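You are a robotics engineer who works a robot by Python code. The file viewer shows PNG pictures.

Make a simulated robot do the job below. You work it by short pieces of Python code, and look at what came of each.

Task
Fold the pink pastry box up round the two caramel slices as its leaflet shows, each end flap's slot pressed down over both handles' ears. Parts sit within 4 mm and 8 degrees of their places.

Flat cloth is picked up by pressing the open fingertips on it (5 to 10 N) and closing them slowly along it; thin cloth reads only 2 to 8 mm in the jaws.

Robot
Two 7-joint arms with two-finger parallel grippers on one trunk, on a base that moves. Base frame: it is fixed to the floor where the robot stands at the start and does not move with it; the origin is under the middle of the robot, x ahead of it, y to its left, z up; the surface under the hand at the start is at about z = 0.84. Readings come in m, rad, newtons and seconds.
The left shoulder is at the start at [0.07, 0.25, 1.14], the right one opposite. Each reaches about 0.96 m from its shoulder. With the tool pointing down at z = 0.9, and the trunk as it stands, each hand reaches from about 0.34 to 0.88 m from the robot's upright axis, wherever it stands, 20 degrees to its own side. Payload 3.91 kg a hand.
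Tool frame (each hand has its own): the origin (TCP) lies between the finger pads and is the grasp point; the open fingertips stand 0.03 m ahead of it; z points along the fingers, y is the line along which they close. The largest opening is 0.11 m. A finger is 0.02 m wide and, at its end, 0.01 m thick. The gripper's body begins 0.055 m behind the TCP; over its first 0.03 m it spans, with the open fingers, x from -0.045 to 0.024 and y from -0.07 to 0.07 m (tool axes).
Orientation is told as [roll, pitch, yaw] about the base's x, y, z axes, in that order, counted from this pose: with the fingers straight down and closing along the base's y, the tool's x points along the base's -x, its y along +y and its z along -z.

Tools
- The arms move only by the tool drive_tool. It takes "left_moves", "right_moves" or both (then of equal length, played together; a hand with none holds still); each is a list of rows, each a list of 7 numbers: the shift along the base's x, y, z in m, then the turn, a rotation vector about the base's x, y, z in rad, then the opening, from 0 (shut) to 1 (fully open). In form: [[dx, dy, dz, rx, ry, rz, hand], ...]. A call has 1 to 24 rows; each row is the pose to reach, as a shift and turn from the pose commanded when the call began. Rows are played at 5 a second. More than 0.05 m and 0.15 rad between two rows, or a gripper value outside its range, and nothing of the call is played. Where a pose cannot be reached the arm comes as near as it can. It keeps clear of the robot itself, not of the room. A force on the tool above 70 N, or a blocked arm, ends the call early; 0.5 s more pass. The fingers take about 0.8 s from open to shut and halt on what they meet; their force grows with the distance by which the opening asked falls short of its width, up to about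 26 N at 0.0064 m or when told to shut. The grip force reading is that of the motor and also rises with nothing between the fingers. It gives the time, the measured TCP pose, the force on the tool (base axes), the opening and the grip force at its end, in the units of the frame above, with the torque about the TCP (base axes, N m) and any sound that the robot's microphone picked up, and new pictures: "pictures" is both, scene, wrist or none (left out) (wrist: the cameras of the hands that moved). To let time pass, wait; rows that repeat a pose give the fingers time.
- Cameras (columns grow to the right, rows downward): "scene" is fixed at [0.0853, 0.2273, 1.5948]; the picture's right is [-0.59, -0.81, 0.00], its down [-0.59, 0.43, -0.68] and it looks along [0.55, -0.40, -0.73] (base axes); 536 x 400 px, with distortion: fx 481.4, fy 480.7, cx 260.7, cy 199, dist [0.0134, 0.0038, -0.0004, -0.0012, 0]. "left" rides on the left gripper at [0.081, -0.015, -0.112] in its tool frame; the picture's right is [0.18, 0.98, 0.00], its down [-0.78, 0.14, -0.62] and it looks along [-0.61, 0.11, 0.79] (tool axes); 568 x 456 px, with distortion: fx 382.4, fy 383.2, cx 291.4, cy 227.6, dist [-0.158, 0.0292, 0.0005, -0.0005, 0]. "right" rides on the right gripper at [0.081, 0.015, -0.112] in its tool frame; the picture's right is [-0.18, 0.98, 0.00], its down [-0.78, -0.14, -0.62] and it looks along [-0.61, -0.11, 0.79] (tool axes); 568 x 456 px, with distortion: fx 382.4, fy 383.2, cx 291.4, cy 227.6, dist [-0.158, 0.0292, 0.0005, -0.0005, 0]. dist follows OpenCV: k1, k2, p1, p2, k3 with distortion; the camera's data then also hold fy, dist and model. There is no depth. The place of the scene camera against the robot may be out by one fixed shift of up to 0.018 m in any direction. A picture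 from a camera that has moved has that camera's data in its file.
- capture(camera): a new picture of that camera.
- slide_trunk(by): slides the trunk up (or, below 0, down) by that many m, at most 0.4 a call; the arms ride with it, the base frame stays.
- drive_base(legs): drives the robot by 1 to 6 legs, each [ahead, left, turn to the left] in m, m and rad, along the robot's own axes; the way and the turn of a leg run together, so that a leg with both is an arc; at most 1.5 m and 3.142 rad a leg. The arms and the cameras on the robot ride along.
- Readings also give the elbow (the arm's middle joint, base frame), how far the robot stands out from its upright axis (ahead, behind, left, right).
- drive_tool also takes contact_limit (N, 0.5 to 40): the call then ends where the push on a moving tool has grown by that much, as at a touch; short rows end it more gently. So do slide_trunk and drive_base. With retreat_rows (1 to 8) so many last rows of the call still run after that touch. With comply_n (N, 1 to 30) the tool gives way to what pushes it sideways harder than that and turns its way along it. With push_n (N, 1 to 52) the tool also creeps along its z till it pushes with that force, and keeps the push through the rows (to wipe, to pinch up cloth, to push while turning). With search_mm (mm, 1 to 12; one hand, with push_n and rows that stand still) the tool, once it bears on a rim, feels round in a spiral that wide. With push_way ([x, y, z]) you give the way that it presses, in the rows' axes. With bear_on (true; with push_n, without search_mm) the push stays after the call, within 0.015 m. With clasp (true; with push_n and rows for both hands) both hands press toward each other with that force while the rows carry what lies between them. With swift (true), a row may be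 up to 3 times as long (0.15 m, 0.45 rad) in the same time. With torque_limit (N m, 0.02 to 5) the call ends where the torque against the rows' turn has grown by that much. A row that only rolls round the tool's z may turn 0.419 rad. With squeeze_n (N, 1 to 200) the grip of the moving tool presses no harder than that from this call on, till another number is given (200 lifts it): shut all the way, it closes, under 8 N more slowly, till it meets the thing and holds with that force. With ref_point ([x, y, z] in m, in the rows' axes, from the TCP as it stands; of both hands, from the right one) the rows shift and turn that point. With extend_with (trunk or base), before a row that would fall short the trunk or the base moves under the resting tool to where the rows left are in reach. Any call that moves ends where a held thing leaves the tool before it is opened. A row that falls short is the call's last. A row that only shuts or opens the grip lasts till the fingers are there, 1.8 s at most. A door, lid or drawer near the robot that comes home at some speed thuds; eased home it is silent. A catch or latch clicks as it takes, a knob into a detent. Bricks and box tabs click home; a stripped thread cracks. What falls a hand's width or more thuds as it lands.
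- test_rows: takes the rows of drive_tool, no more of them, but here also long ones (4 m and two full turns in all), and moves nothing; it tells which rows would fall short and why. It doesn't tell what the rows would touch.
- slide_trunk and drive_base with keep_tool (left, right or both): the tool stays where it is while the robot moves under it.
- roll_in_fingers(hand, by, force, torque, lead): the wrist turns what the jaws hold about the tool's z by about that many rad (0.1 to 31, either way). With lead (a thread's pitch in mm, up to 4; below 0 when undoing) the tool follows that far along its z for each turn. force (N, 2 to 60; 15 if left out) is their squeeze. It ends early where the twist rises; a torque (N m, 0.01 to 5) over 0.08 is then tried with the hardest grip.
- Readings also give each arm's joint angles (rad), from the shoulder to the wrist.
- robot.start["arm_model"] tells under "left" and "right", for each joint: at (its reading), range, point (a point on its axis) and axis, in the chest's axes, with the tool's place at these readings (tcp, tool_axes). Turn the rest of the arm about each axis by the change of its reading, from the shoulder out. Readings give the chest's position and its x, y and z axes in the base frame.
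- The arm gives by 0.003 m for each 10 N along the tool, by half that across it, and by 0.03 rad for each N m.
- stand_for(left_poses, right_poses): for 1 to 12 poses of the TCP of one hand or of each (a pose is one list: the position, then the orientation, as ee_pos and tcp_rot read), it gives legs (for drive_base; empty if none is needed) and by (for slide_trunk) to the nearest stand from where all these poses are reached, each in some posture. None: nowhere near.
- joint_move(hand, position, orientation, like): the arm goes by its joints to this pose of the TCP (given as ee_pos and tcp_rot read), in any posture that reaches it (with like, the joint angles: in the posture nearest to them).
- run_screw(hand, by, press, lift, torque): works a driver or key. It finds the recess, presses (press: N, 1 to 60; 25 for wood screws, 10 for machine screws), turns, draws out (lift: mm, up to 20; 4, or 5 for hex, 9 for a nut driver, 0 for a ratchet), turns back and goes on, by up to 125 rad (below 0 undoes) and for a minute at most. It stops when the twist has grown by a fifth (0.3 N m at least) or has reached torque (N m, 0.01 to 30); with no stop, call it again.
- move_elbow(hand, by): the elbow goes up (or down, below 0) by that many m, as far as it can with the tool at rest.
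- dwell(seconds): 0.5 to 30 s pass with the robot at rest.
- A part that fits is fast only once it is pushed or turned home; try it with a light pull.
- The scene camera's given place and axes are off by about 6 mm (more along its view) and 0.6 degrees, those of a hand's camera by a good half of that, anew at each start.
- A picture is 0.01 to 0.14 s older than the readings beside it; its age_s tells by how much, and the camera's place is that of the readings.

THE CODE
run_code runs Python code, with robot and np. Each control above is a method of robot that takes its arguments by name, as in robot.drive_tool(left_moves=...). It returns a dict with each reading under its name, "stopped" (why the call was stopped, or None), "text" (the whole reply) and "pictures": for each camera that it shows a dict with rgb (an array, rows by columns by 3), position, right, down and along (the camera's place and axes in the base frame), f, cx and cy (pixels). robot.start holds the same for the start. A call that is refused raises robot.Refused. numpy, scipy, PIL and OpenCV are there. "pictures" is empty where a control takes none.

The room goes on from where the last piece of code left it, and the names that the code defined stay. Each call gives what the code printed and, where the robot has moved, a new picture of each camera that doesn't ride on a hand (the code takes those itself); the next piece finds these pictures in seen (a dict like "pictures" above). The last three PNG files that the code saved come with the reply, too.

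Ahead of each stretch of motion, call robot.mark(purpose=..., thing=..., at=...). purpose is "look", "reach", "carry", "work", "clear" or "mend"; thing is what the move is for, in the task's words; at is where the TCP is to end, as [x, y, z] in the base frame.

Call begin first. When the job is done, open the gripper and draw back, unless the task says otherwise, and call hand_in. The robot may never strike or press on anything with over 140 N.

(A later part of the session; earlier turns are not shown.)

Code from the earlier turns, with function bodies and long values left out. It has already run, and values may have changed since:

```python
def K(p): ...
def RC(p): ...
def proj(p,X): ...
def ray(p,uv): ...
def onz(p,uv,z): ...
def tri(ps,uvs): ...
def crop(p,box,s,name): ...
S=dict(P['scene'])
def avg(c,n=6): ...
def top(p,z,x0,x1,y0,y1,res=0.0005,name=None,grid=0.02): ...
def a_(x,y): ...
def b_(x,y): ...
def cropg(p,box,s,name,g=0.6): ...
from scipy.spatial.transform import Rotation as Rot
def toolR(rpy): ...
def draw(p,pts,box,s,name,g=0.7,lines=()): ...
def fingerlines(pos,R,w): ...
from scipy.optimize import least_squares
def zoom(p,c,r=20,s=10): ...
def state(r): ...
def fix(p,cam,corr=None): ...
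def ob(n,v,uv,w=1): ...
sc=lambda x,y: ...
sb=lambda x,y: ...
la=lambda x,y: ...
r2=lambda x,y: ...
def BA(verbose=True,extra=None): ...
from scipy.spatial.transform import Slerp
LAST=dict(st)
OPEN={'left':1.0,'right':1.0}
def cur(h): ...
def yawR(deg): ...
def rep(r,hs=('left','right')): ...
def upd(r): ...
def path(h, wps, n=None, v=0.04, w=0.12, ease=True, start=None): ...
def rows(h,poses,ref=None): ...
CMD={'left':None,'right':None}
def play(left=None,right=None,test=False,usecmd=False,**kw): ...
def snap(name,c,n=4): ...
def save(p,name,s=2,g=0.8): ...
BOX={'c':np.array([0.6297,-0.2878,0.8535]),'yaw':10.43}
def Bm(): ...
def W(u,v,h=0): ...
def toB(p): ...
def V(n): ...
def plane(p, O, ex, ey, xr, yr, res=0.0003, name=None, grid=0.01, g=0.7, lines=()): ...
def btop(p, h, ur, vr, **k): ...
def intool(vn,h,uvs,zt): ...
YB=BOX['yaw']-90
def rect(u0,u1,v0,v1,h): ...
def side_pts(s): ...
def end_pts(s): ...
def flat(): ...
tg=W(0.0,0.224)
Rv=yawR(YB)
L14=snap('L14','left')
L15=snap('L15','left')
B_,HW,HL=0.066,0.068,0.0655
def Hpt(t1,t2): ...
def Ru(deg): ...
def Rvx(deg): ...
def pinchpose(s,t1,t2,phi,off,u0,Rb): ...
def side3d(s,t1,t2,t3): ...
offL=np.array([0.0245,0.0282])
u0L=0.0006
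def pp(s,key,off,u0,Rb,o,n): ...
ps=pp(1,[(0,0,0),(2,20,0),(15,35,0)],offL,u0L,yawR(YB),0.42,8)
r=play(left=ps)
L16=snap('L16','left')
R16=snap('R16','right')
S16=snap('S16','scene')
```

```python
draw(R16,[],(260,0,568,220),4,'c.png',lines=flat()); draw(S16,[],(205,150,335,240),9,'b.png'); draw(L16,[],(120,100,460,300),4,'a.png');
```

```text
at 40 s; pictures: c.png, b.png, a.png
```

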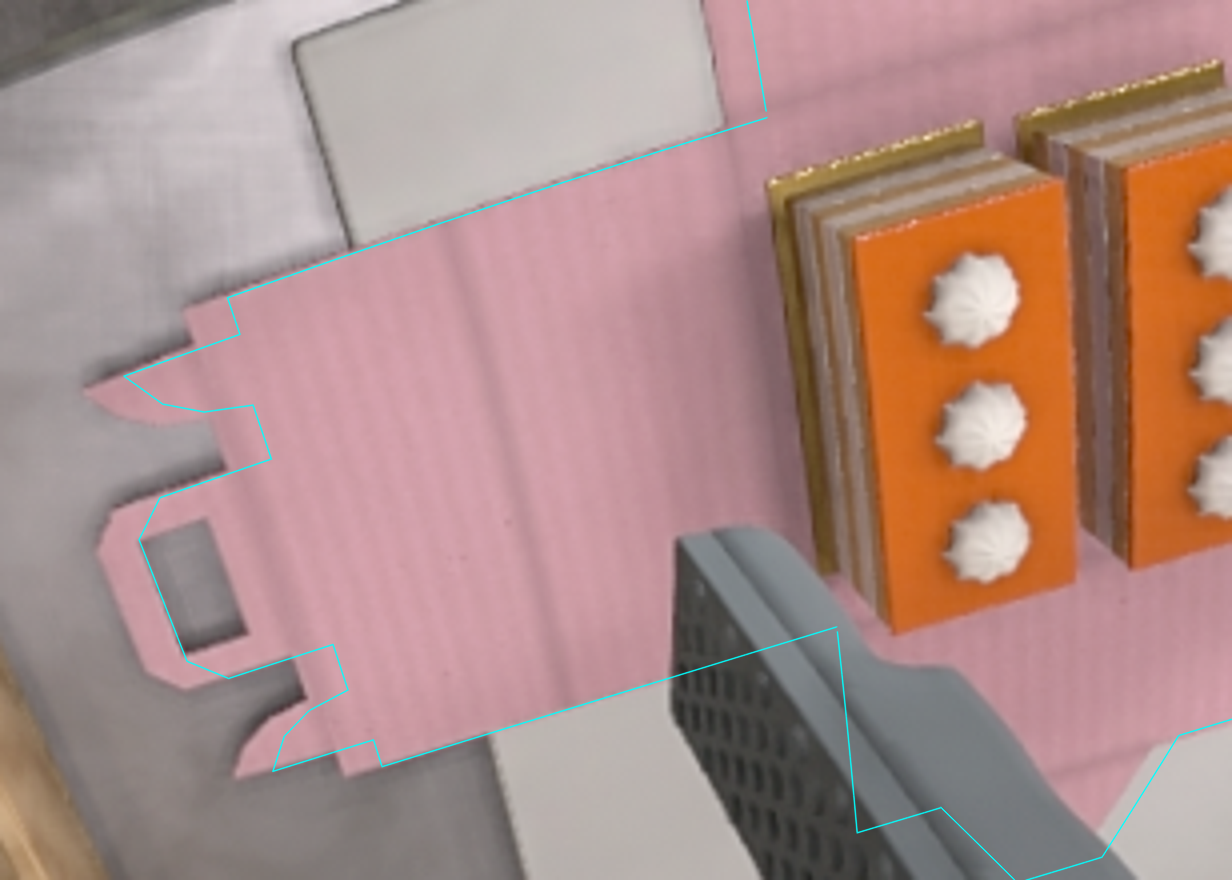

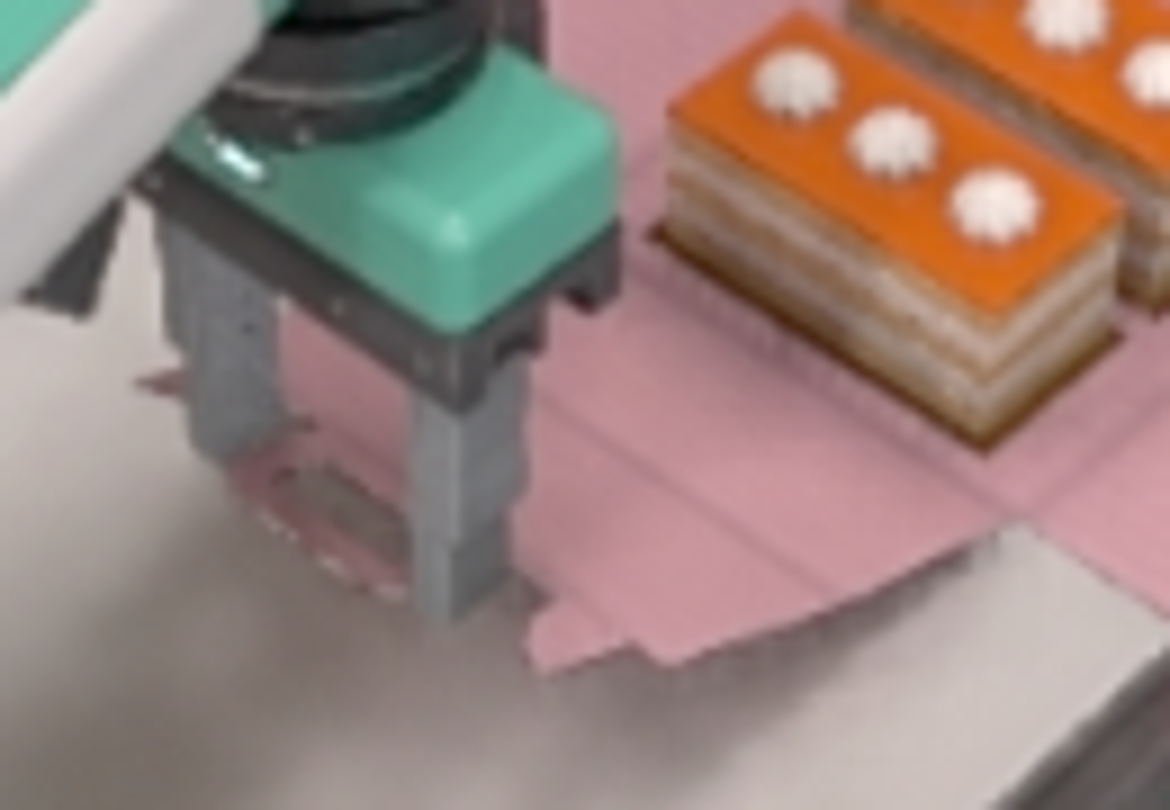

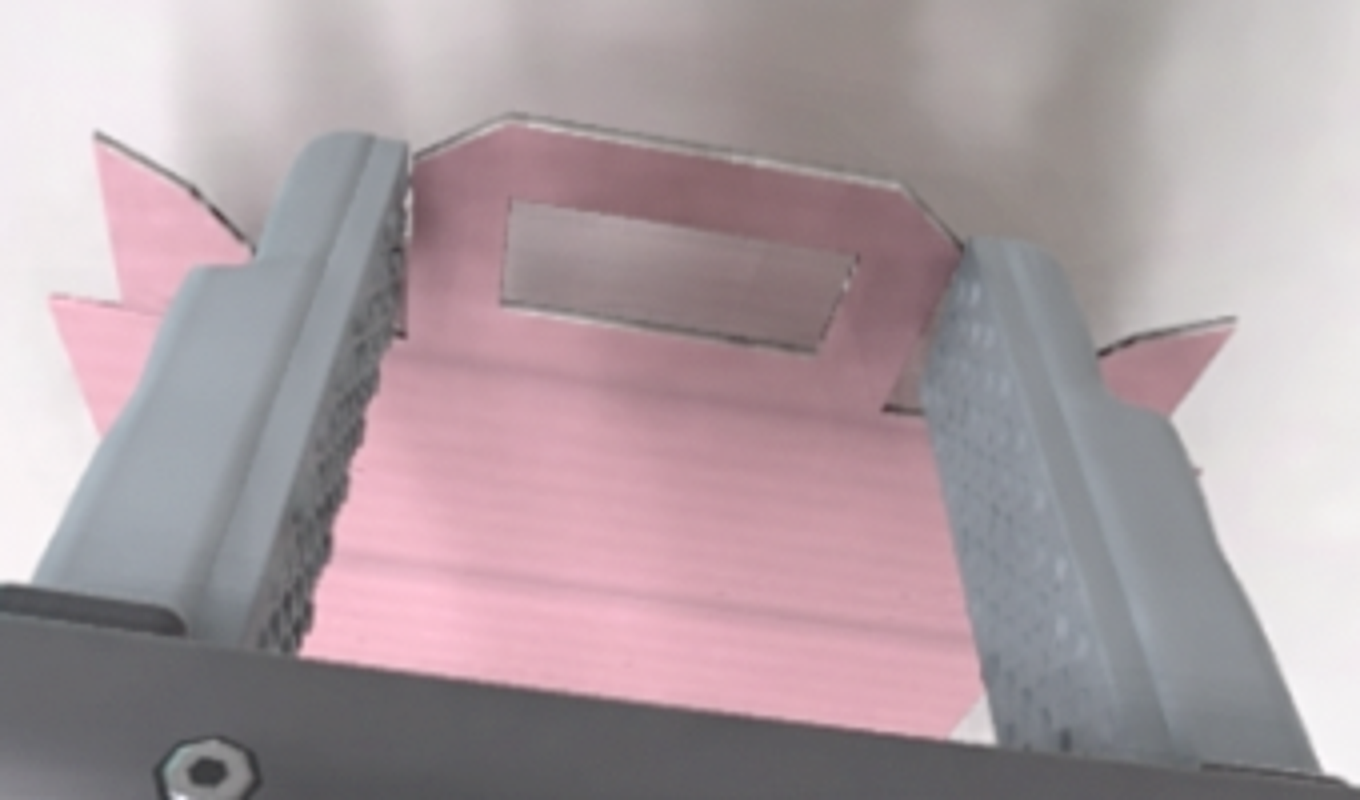

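```python
A_,HE=0.072,0.072
M={'x':0.6297,'y':-0.2878,'z':0.8535,'yaw':10.43,'roll':0,'pitch':0,'l1':0,'l2':0,'l3':0,'r1':0,'r2':0,'r3':0,'n1':0,'n2':0,'f1':0,'f2':0}
def mloc(m,u,v):
    if abs(v)>B_+1e-6:
        k='l' if v>0 else 'r'; s=np.sign(v); v=abs(v)
        a1,a2,a3=np.radians([m[k+'1'],m[k+'1']+m[k+'2'],m[k+'1']+m[k+'2']-m[k+'3']]); q=np.array([B_,0.])
        for L,a,v0 in((HW,a1,B_),(HL,a2,B_+HW),(1,a3,B_+HW+HL)): q=q+np.clip(v-v0,0,L)*np.array([np.cos(a),np.sin(a)])
        return np.array([u,s*q[0],q[1]])
    if abs(u)>A_+1e-6:
        k='f' if u>0 else 'n'; s=np.sign(u); u=abs(u)
        a1,a2=np.radians([m[k+'1'],m[k+'1']+m[k+'2']]); q=np.array([A_,0.])
        for L,a,v0 in((HE,a1,A_),(1,a2,A_+HE)): q=q+np.clip(u-v0,0,L)*np.array([np.cos(a),np.sin(a)])
        return np.array([s*q[0],v,q[1]])
    return np.array([u,v,0])
def mw(m,pts):
    R=Rot.from_euler('xyz',[m['roll'],m['pitch'],m['yaw']],degrees=True).as_matrix()
    return np.array([mloc(m,*q[:2])+[0,0,q[2] if len(q)>2 else 0] for q in pts])@R.T+[m['x'],m['y'],m['z']]
def mlines(m,cakes=False):
    L=[]
    for s in(1,-1):
        P_=side_pts(s); w=s*(B_+HW); hc=s*(B_+HW+HL)
        L+=[[P_[0],(-.0705,w)]+P_[1:-1]+[(.0705,w),P_[-1]],[(-.0705,w),(.0705,w)],[(-.0705,hc),(.0705,hc)],[(-.018,s*.211),(.018,s*.211),(.018,s*.230),(-.018,s*.230),(-.018,s*.211)]]
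        L+=[end_pts(s),[(s*.144,-.039),(s*.144,.039)],[(s*.151,-.00275),(s*.1765,-.00275),(s*.1765,.00275),(s*.151,.00275),(s*.151,-.00275)]]
        if cakes: L+=[[(-.0502,s*.007,.0435),(.0502,s*.007,.0435),(.0502,s*.055,.0435),(-.0502,s*.055,.0435),(-.0502,s*.007,.0435)]]
    L+=[[(-.072,-.066),(.072,-.066),(.072,.066),(-.072,.066),(-.072,-.066)]]
    return [mw(m,l) for l in L]
def px(box,s): return lambda x,y:np.array([box[0]+x/s-.5,box[1]+y/s-.5])
def mfit(ob_,free,prior=30):
    # ob_: list of (view, (u,v) mm, uv)
    def res(x):
        m=dict(M); m.update(zip(free,x))
        r=[(proj(p,mw(m,[np.array(q)/1000]))[0]-uv)*np.linalg.norm(p['position']-[m['x'],m['y'],0.9])/p['f']*1000 for p,q,uv in ob_]
        return np.concatenate(r+[[(m[k]-M[k])/(prior if k not in 'xyz' else 0.03) for k in free]])
    s=least_squares(res,[M[k] for k in free],x_scale=[0.001 if k in 'xyz' else 1 for k in free])
    M.update(zip(free,s.x)); BOX['c']=np.array([M['x'],M['y'],M['z']]); BOX['yaw']=M['yaw']
    print({k:round(float(M[k]),4 if k in 'xyz' else 1) for k in free},'res mm',np.round(np.linalg.norm(s.fun[:2*len(ob_)].reshape(-1,2),axis=1),1))
a=px((120,100),4); b=px((205,150),9); c=px((260,0),4)
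mfit([(L16,(-61,229.5),a(95,135)),(L16,(61,229.5),a(1236,321)),(L16,(-70.5,199.5),a(49,298)),(L16,(-19,241),a(510,123)),(L16,(19,241),a(901,190)),(L16,(28,202),a(884,411)),(L16,(-18,211),a(501,306)),(L16,(18,211),a(818,354)),
(S16,(-70.5,199.5),b(665,670)),(S16,(-70.5,134),b(835,603)),(S16,(-70.5,66),b(1015,522)),(S16,(-61,229.5),b(540,675)),(S16,(61,229.5),b(133,383)),
(R16,(-70.5,-66),c(724,127)),(R16,(-70.5,-199.5),c(184,309)),(R16,(70.5,-199.5),c(345,778)),(R16,(-61,-229.5),c(82,390)),(R16,(61,-229.5),c(233,779))],['x','y','yaw','l1','l2','l3'])
draw(L16,[],(0,0,568,300),2,'a.png',lines=mlines(M)); draw(S16,[],(190,100,410,280),5,'b.png',lines=mlines(M,True));
print(toB(cur('left')[0]), toB(mw(M,[(0,.232)])[0]))
```

```text
{'x': 0.6316, 'y': -0.2985, 'yaw': 10.3, 'l1': 20.4, 'l2': 6.5, 'l3': 2.6} res mm [0.9 1.5 0.7 0.7 0.4 1.  0.1 0.4 0.4 1.4 0.6 1.3 1.2 0.7 0.3 0.6 0.5 0.7]
[0.00045108 0.20970558 0.0944    ] [1.28146952e-17 2.17770337e-01 6.67119717e-02]
at 40 s; pictures: a.png, b.png
```

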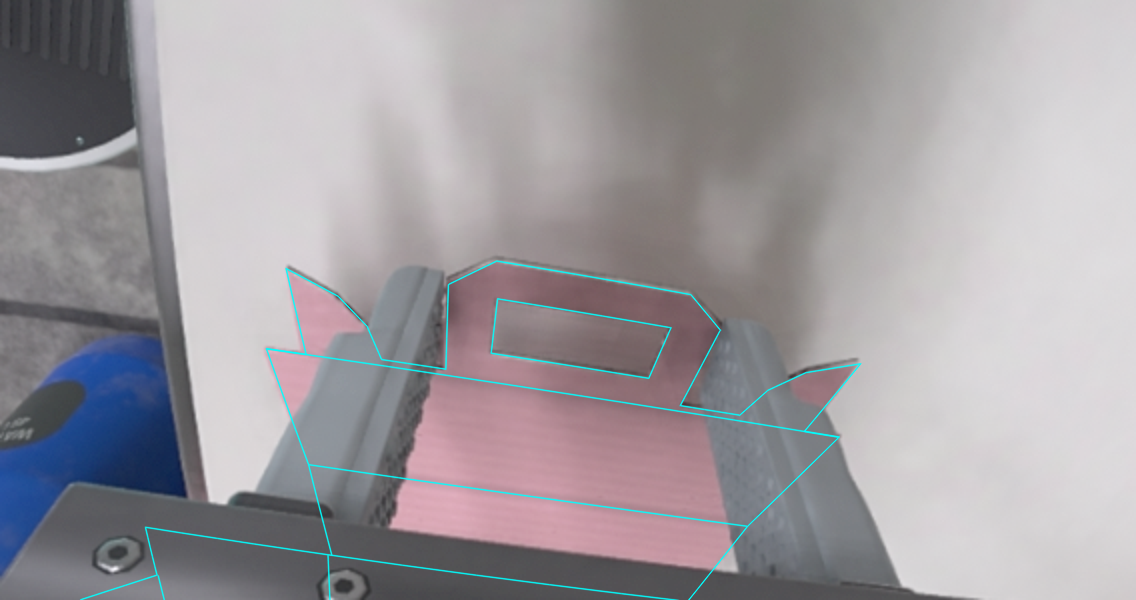

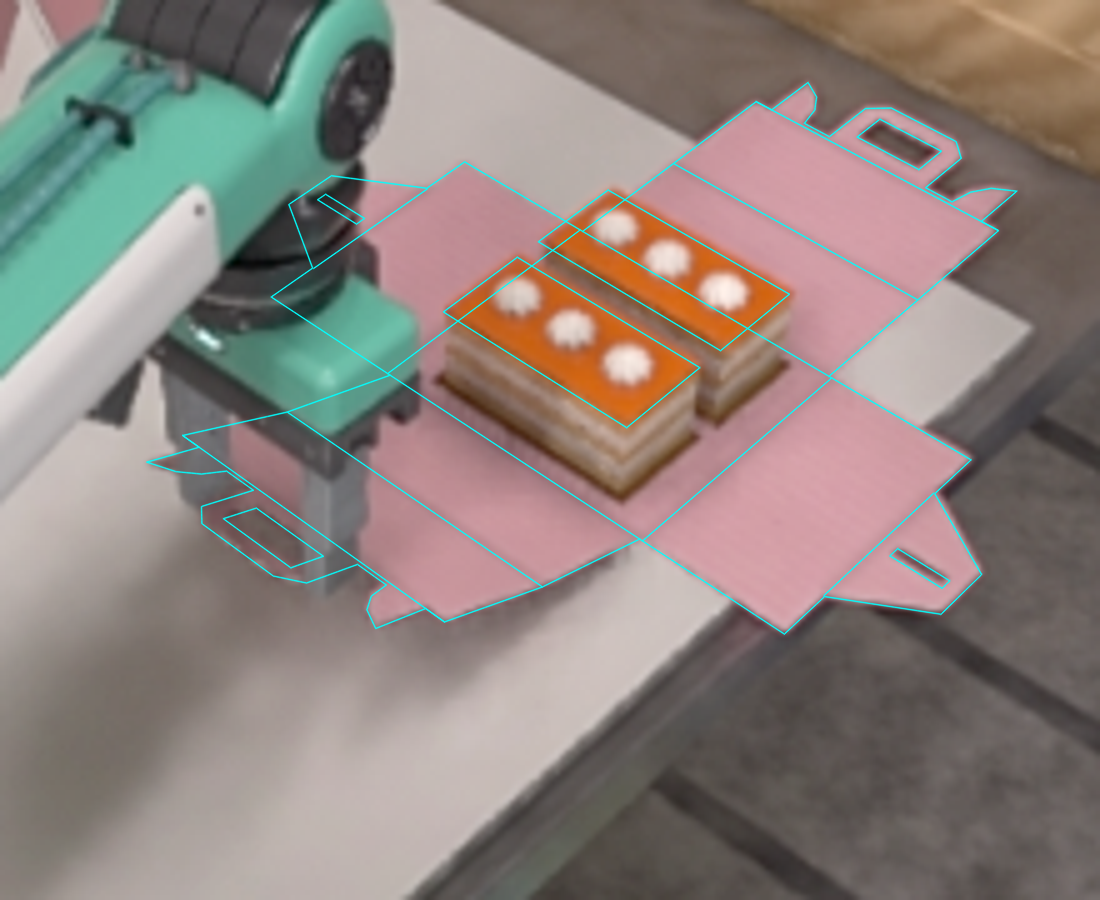

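```python
pv=toB(mw(M,[(0,.232)])[0]); tc=toB(cur('left')[0]); d_=tc-pv
R_0=np.hypot(pv[1]-B_,pv[2]); a0=np.degrees(np.arctan2(pv[2],pv[1]-B_)); print(R_0,a0,d_)
n=14; sp=np.ones(n); sp[0]=sp[-1]=0.4; t=np.cumsum(sp)/sp.sum()
ps=[]
for x in t:
    a=np.radians(a0+(98-a0)*x); R_=R_0-0.0012*x*x
    ps.append((W(*(np.array([0,B_+R_*np.cos(a),R_*np.sin(a)])+d_)),yawR(BOX['yaw']-90),0.42))
play(left=ps,test=True)
r=play(left=ps)
L17=snap('L17','left'); R17=snap('R17','right'); S17=snap('S17','scene')
m=dict(M,l1=90,l2=14,l3=3)
draw(L17,[],(0,0,568,300),2,'a.png',lines=mlines(m)); draw(S17,[],(190,70,410,280),5,'b.png',lines=mlines(m,True)); draw(R17,[],(260,0,568,260),4,'c.png',lines=mlines(m,True));
```

```text
0.16578516950364594 23.728307398360133 [ 0.00045108 -0.00806476  0.02768803]
every row is in reach
t 42.7 stopped: None
  left pos [0.6244, -0.2646, 1.0437] rot [  0.2   0.  -79.6] F [-0.8, 0.3, 1.5] T [0.04, 0.06, 0.03] w 0.0556 gf 5.9
at 43 s; pictures: scene, a.png, b.png, c.png
```

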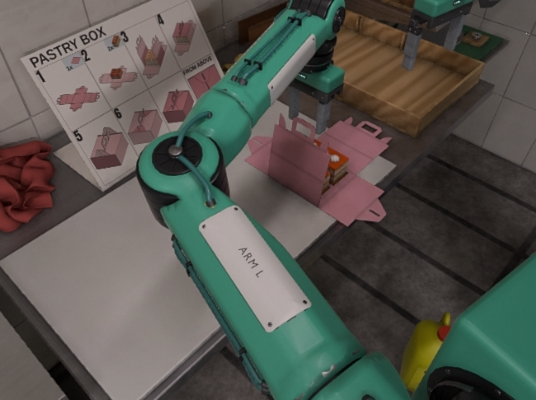

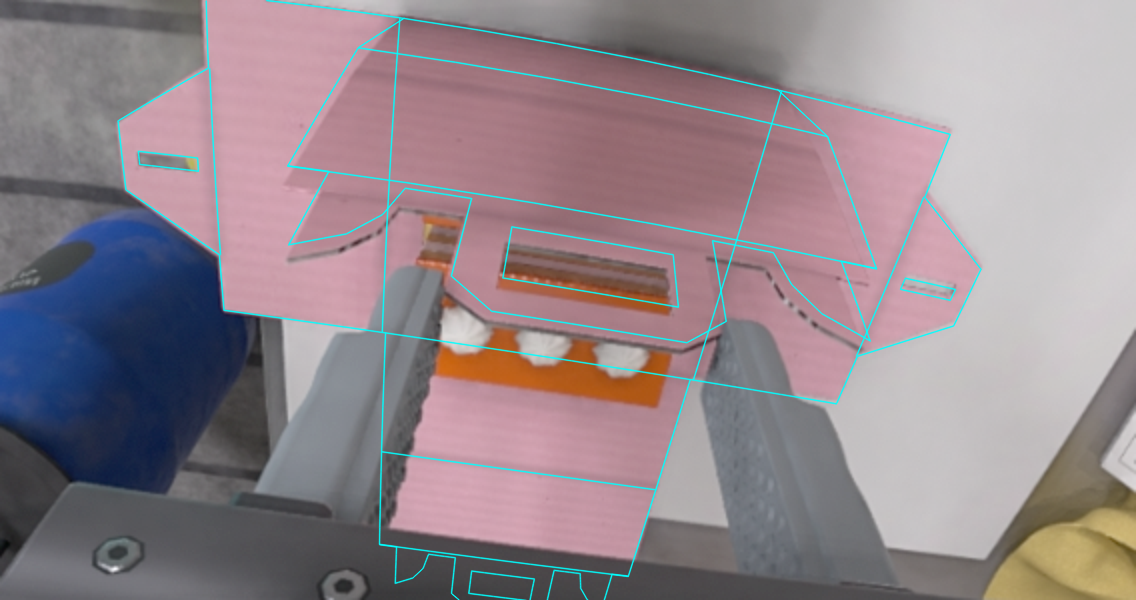

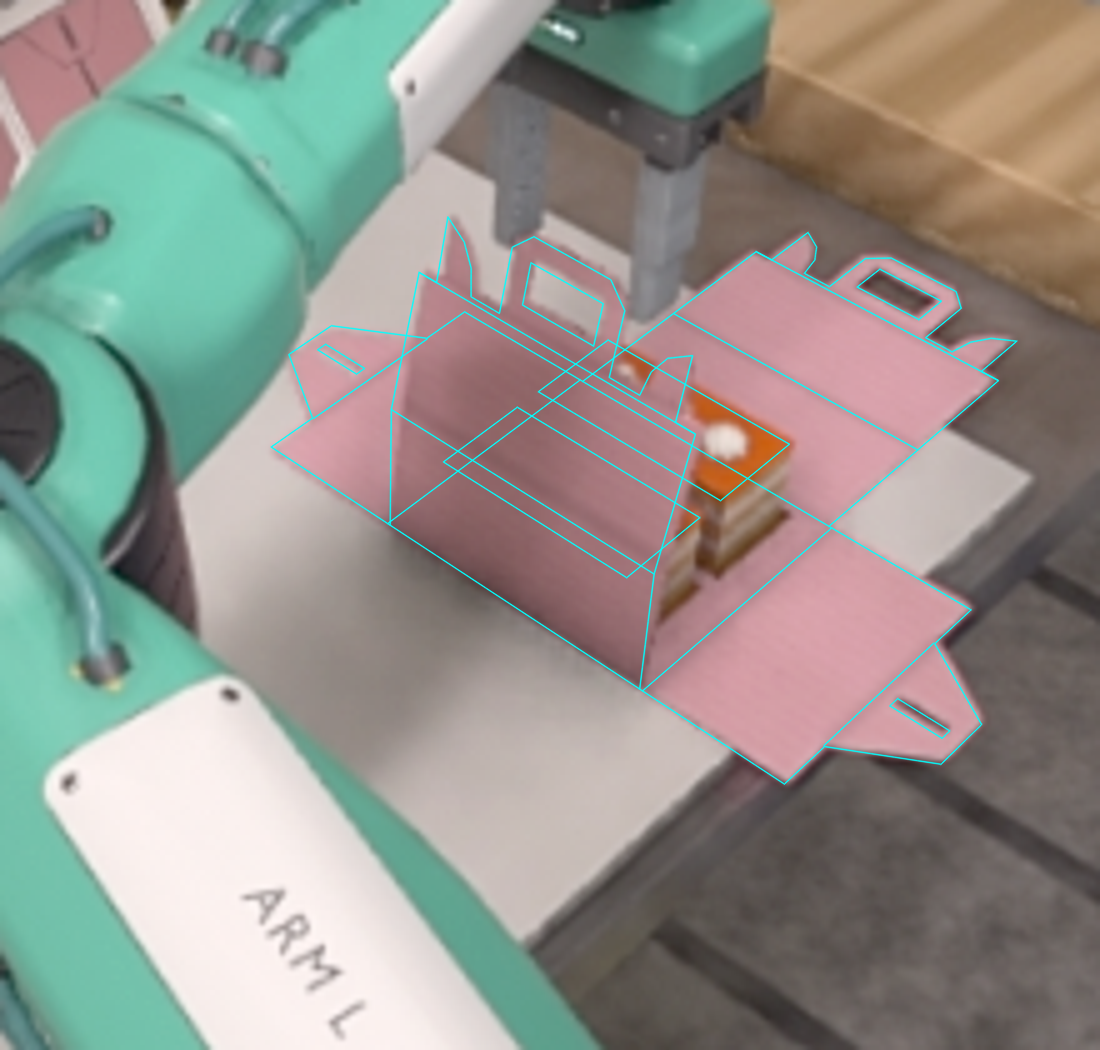

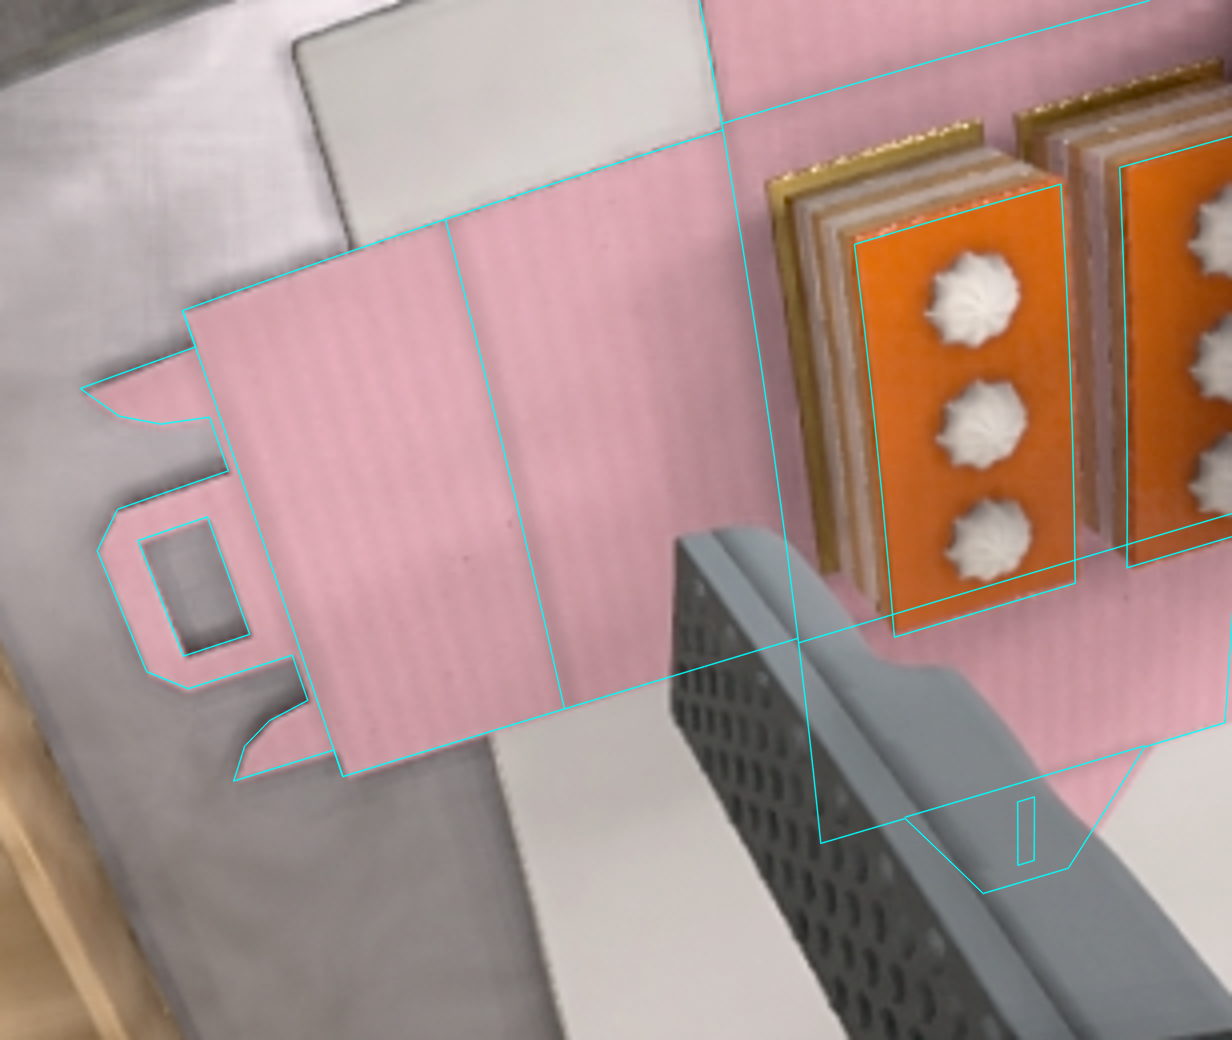

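```python
a=px((0,0),2); b=px((190,70),5)
mfit([(L17,(-61,229.5),a(288,261)),(L17,(61,229.5),a(868,349)),(L17,(-70.5,199.5),a(285,184)),(L17,(19,241),a(682,352)),(L17,(28,202),a(708,258)),(L17,(-28,202),a(466,215)),(S17,(-70.5,199.5),b(700,430)),(S17,(-70.5,134),b(668,565))],['l1','l2','l3'],prior=200)
YB=BOX['yaw']-90
robot.mark(purpose='reach',thing='both handles of the box, for folding the lids',at=[float(x) for x in W(0,-0.222,0.02)])
pr=path('right',[(W(0,-0.222,0.11),yawR(YB),0.6),(W(0,-0.222,0.055),yawR(YB),0.58)])
p0,R0_=CMD['left']
r=play(left=[(p0,R0_,0.58)]*len(pr),right=[(p+(CMD['right'][0]-cur('right')[0]),R,o) for p,R,o in pr],usecmd=True)
L18=snap('L18','left'); R18=snap('R18','right'); S18=snap('S18','scene')
draw(L18,[],(0,0,568,300),2,'a.png',lines=mlines(M)); draw(S18,[],(190,70,410,280),5,'b.png',lines=mlines(M,True)); draw(R18,[],(0,0,568,300),2,'c.png',lines=mlines(M)[7:9]);
```

```text
{'l1': 97.1, 'l2': 3.1, 'l3': 2.1} res mm [1.2 1.3 0.7 0.8 0.5 1.1 1.3 0.8]
t 46.6 stopped: None
  left pos [0.626, -0.2645, 1.044] rot [  0.1   0.  -79.6] F [0.7, 0.1, -0.4] T [0.01, -0.02, 0.01] w 0.0635 gf 0.0
  right pos [0.6722, -0.5165, 0.9085] rot [ -0.4   0.2 -79.9] F [0.4, -0.5, 0.1] T [-0.02, 0.02, 0.02] w 0.0641 gf 0.1
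at 47 s; pictures: scene, a.png, b.png, c.png
```

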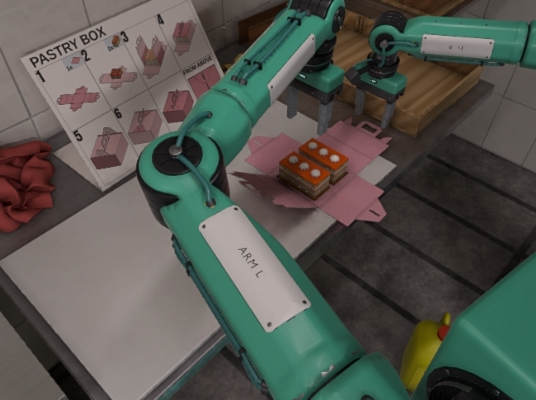

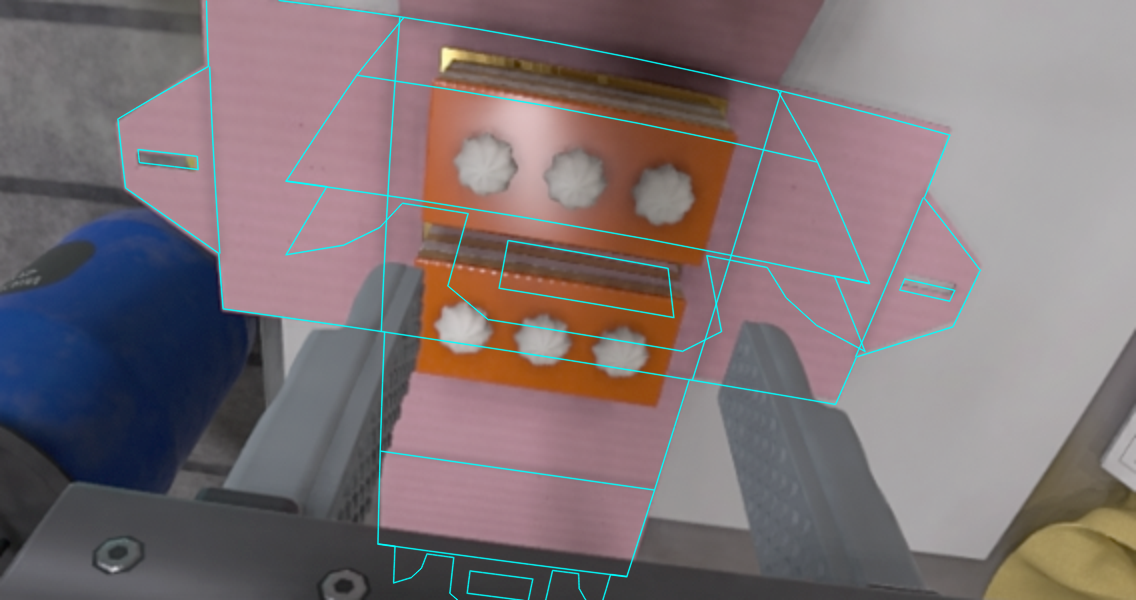

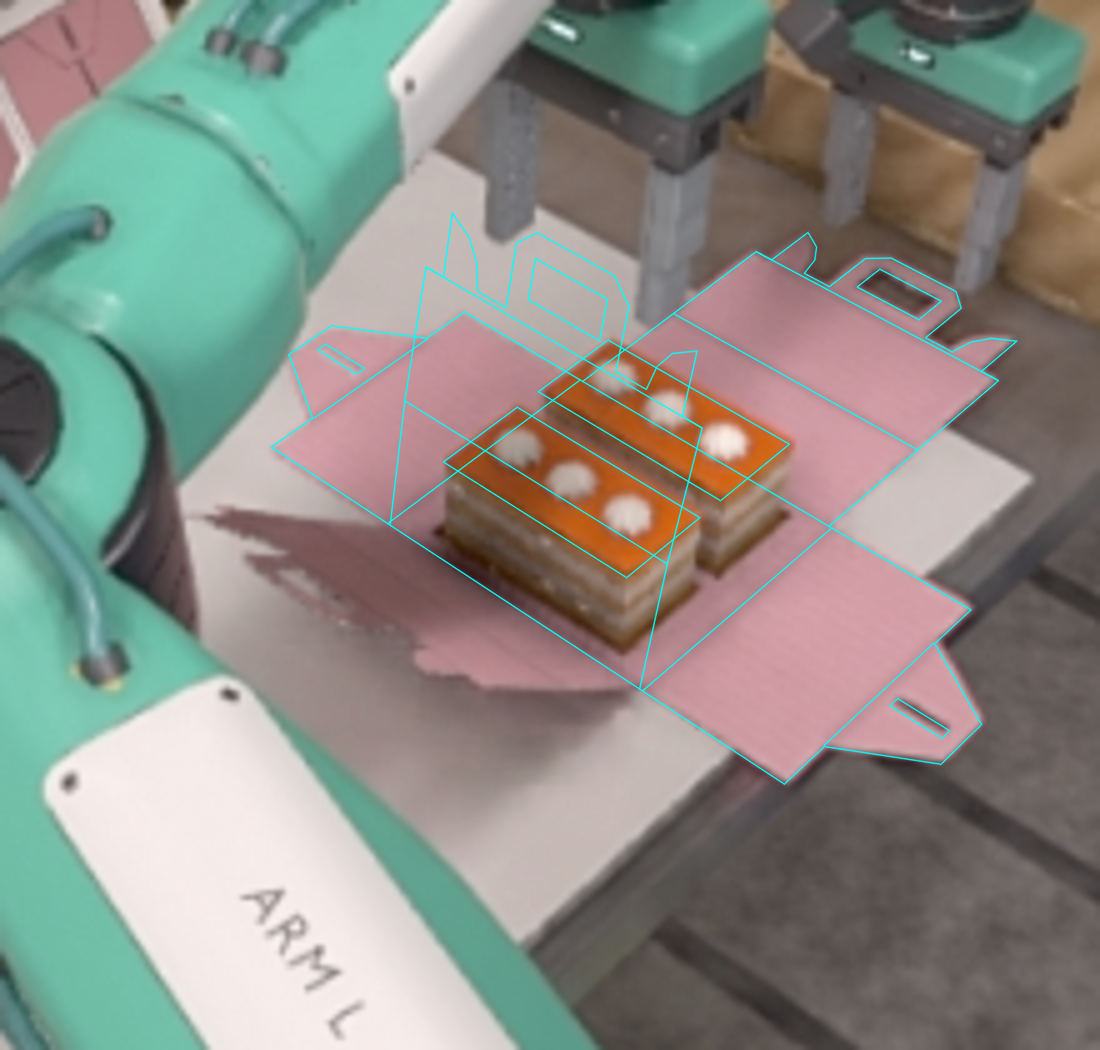

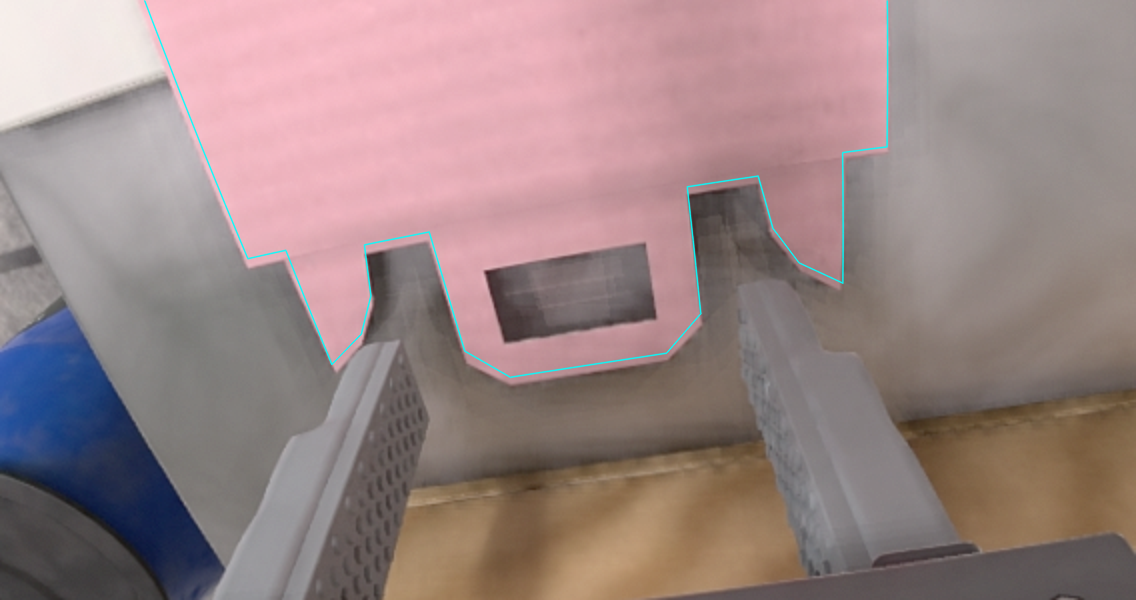

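```python
b=px((190,70),5); a=px((0,0),2)
M.update(l1=38,l2=0,l3=0)
mfit([(S18,(61,229.5),b(186,517)),(S18,(-70.5,199.5),b(470,689)),(S18,(-61,229.5),b(414,668)),(S18,(70.5,199.5),b(228,506)),(L18,(70.5,100),a(806,36))][:4],['l1','l2','l3'],prior=8)
print('tray rim',tri([fix(S,'scene'),V('R3')],[r2(838,237),r2(107,274)]), toB(tri([fix(S,'scene'),V('R3')],[r2(838,237),r2(107,274)])[0]))
print('R18 handle',[toB(x).round(4) for x in onz(R18,[a(485,271),a(646,243),a(657,319),a(504,343),a(511,385),a(669,359)],0.8535)])
draw(S18,[],(205,150,335,240),9,'b.png',lines=mlines(M)[:4]);
print(LAST['left_joint angles'],LAST['right_joint angles'])
```

```text
{'l1': 38.9, 'l2': 0.9, 'l3': 0.4} res mm [2.5 4.5 3.7 6.8]
tray rim (array([ 0.59144686, -0.58866539,  0.90061554]), [array([ 1.1, -0.2]), array([2.8, 0.9])]) [-0.09127901 -0.27832385  0.04711554]
R18 handle [array([-0.0182, -0.2133,  0.    ]), array([ 0.0179, -0.2131,  0.    ]), array([ 0.0179, -0.2318,  0.    ]), array([-0.0182, -0.2317,  0.    ]), array([-0.0193, -0.2433,  0.    ]), array([ 0.0195, -0.2428,  0.    ])]
[1.663, 0.0, -1.443, 1.192, 1.604, -1.719, -0.192] [1.566, 0.852, -1.663, 1.424, -1.56, 1.475, -1.176]
at 47 s; pictures: b.png
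```

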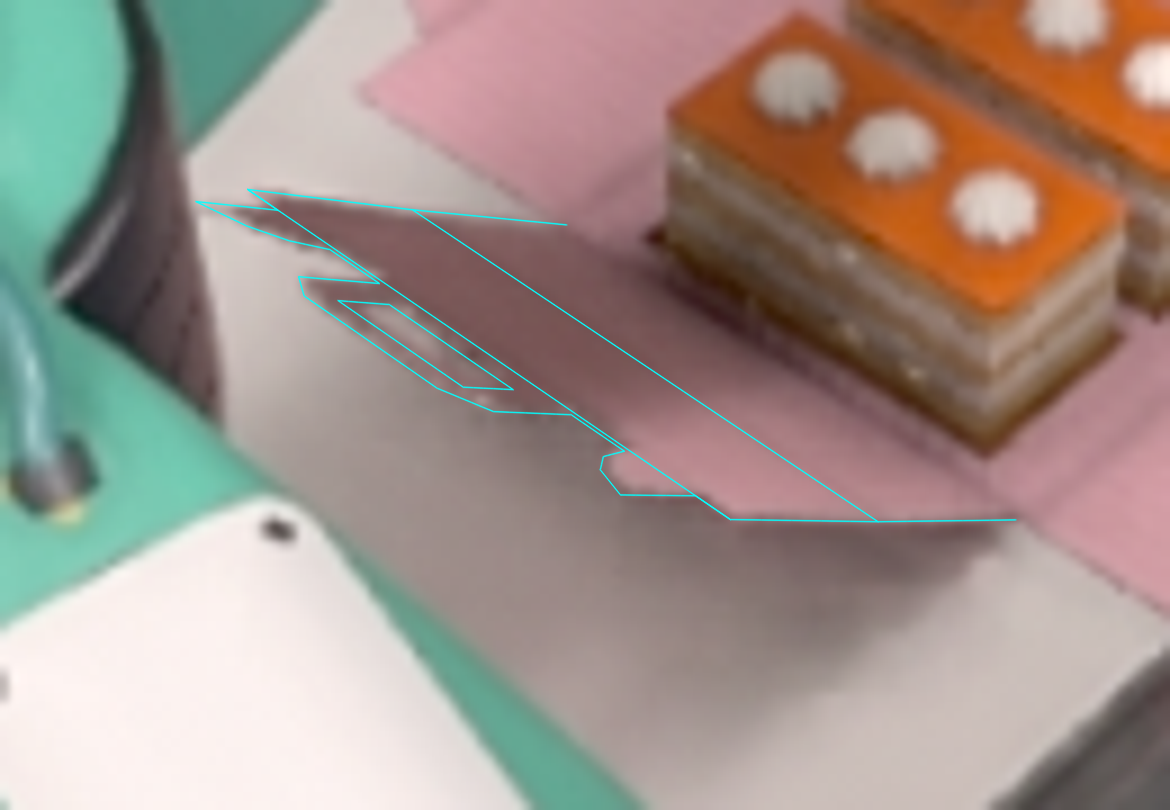

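```python
def Lroll(phi):
    a=np.radians(phi); x=np.array([0,np.cos(a),np.sin(a)]); z=np.array([1.,0,0]); return Bm()@np.c_[x,np.cross(z,x),z]
def Rlean(lam):  # right hand, closing along v, body leaning to the right by lam
    return Ru(lam)@yawR(BOX['yaw'])
TIP=0.028
def earpose(t1,t2,t3,ut=-0.046,d=0.014,o=None):
    phi=t1+t2-t3; a=np.radians(phi); q=Hpt(t1,t2)+d*np.array([np.cos(a),np.sin(a)])
    return W(ut-TIP,q[0],q[1]),Lroll(phi)
print(Rlean(40)@[0,0,1]@Bm())
p1,R1=earpose(39.5,0,0,ut=-0.085)
pl=path('left',[(W(-0.075,0.12,0.175),Slerp([0,1],Rot.from_matrix([cur('left')[1],R1]))(0.6).as_matrix(),0.4),(p1,R1,0.27)],w=0.13)
print(len(pl)); play(left=pl,test=True)
long=[pl[len(pl)//2],pl[-1],(*earpose(39.5,0,0),0),(*earpose(65,0,0),0),(*earpose(88,20,0),0),(*earpose(90,55,55),0),(*earpose(90,90,90),0)]
print(robot.test_rows(left_moves=rows('left',long))['text'])
long=[(W(0,-0.237,0.042),Rlean(0),.2),(W(0,-0.237,0.02),Rlean(0),.2),(W(0,-0.19,0.125),Rlean(45),.2),(W(0,-0.066,0.165),Rlean(0),.2),(W(0,-0.04,0.16),Rlean(-20),.2),(W(0,-0.0,0.10),Rlean(0),.2)]
print(robot.test_rows(right_moves=rows('right',long))['text'])
```

```text
[-1.13650218e-17  6.42787610e-01 -7.66044443e-01]
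15
every row is in reach
every row is in reach
right hand would fall short: row 5, 6 (row 5: the arm would meet the other arm; short by 0.02 m and 0.279 rad; the last pose is in reach with the trunk moved by 0.15 m; with extend_with the robot looks for a place from which the rows are in reach)
at 47 s; pictures: scene
```

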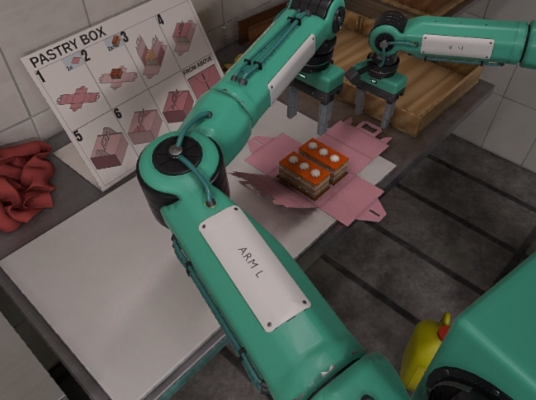

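```python
robot.mark(purpose='reach',thing='near ear of the left handle and bar of the right handle',at=[float(x) for x in earpose(39.5,0,0)[0]])
pr=path('right',[(W(0,-0.237,0.04),Rlean(0),0.165)],n=len(pl))
r=play(left=pl,right=pr)
L19=snap('L19','left'); R19=snap('R19','right'); S19=snap('S19','scene')
draw(L19,[],(0,0,568,300),2,'a.png',lines=mlines(M)); draw(R19,[],(150,50,450,280),4,'c.png',lines=mlines(M)[7:11]);
print(toB(cur('left')[0]),toB(cur('right')[0]),LAST['left_joint angles'],LAST['left_elbow'])
```

```text
t 50.6 stopped: None
  left pos [0.4865, -0.142, 0.9471] rot [ 89.7  39.5 -80.1] F [0.0, -0.1, -0.5] T [0.01, 0.04, 0.03] w 0.0328 gf 0.1
  right pos [0.6727, -0.532, 0.8932] rot [ 0.6 -0.2 10.6] F [-0.1, -1.1, -0.3] T [0.0, 0.01, -0.02] w 0.018 gf 0.0
[-0.11481941  0.17990062  0.0936    ] [-0.00121682 -0.23707047  0.0397    ] [1.97, -0.307, -2.468, 2.169, 0.705, -2.023, 0.602] [0.4238, -0.0408, 1.2721]
at 51 s; pictures: scene, a.png, c.png
```

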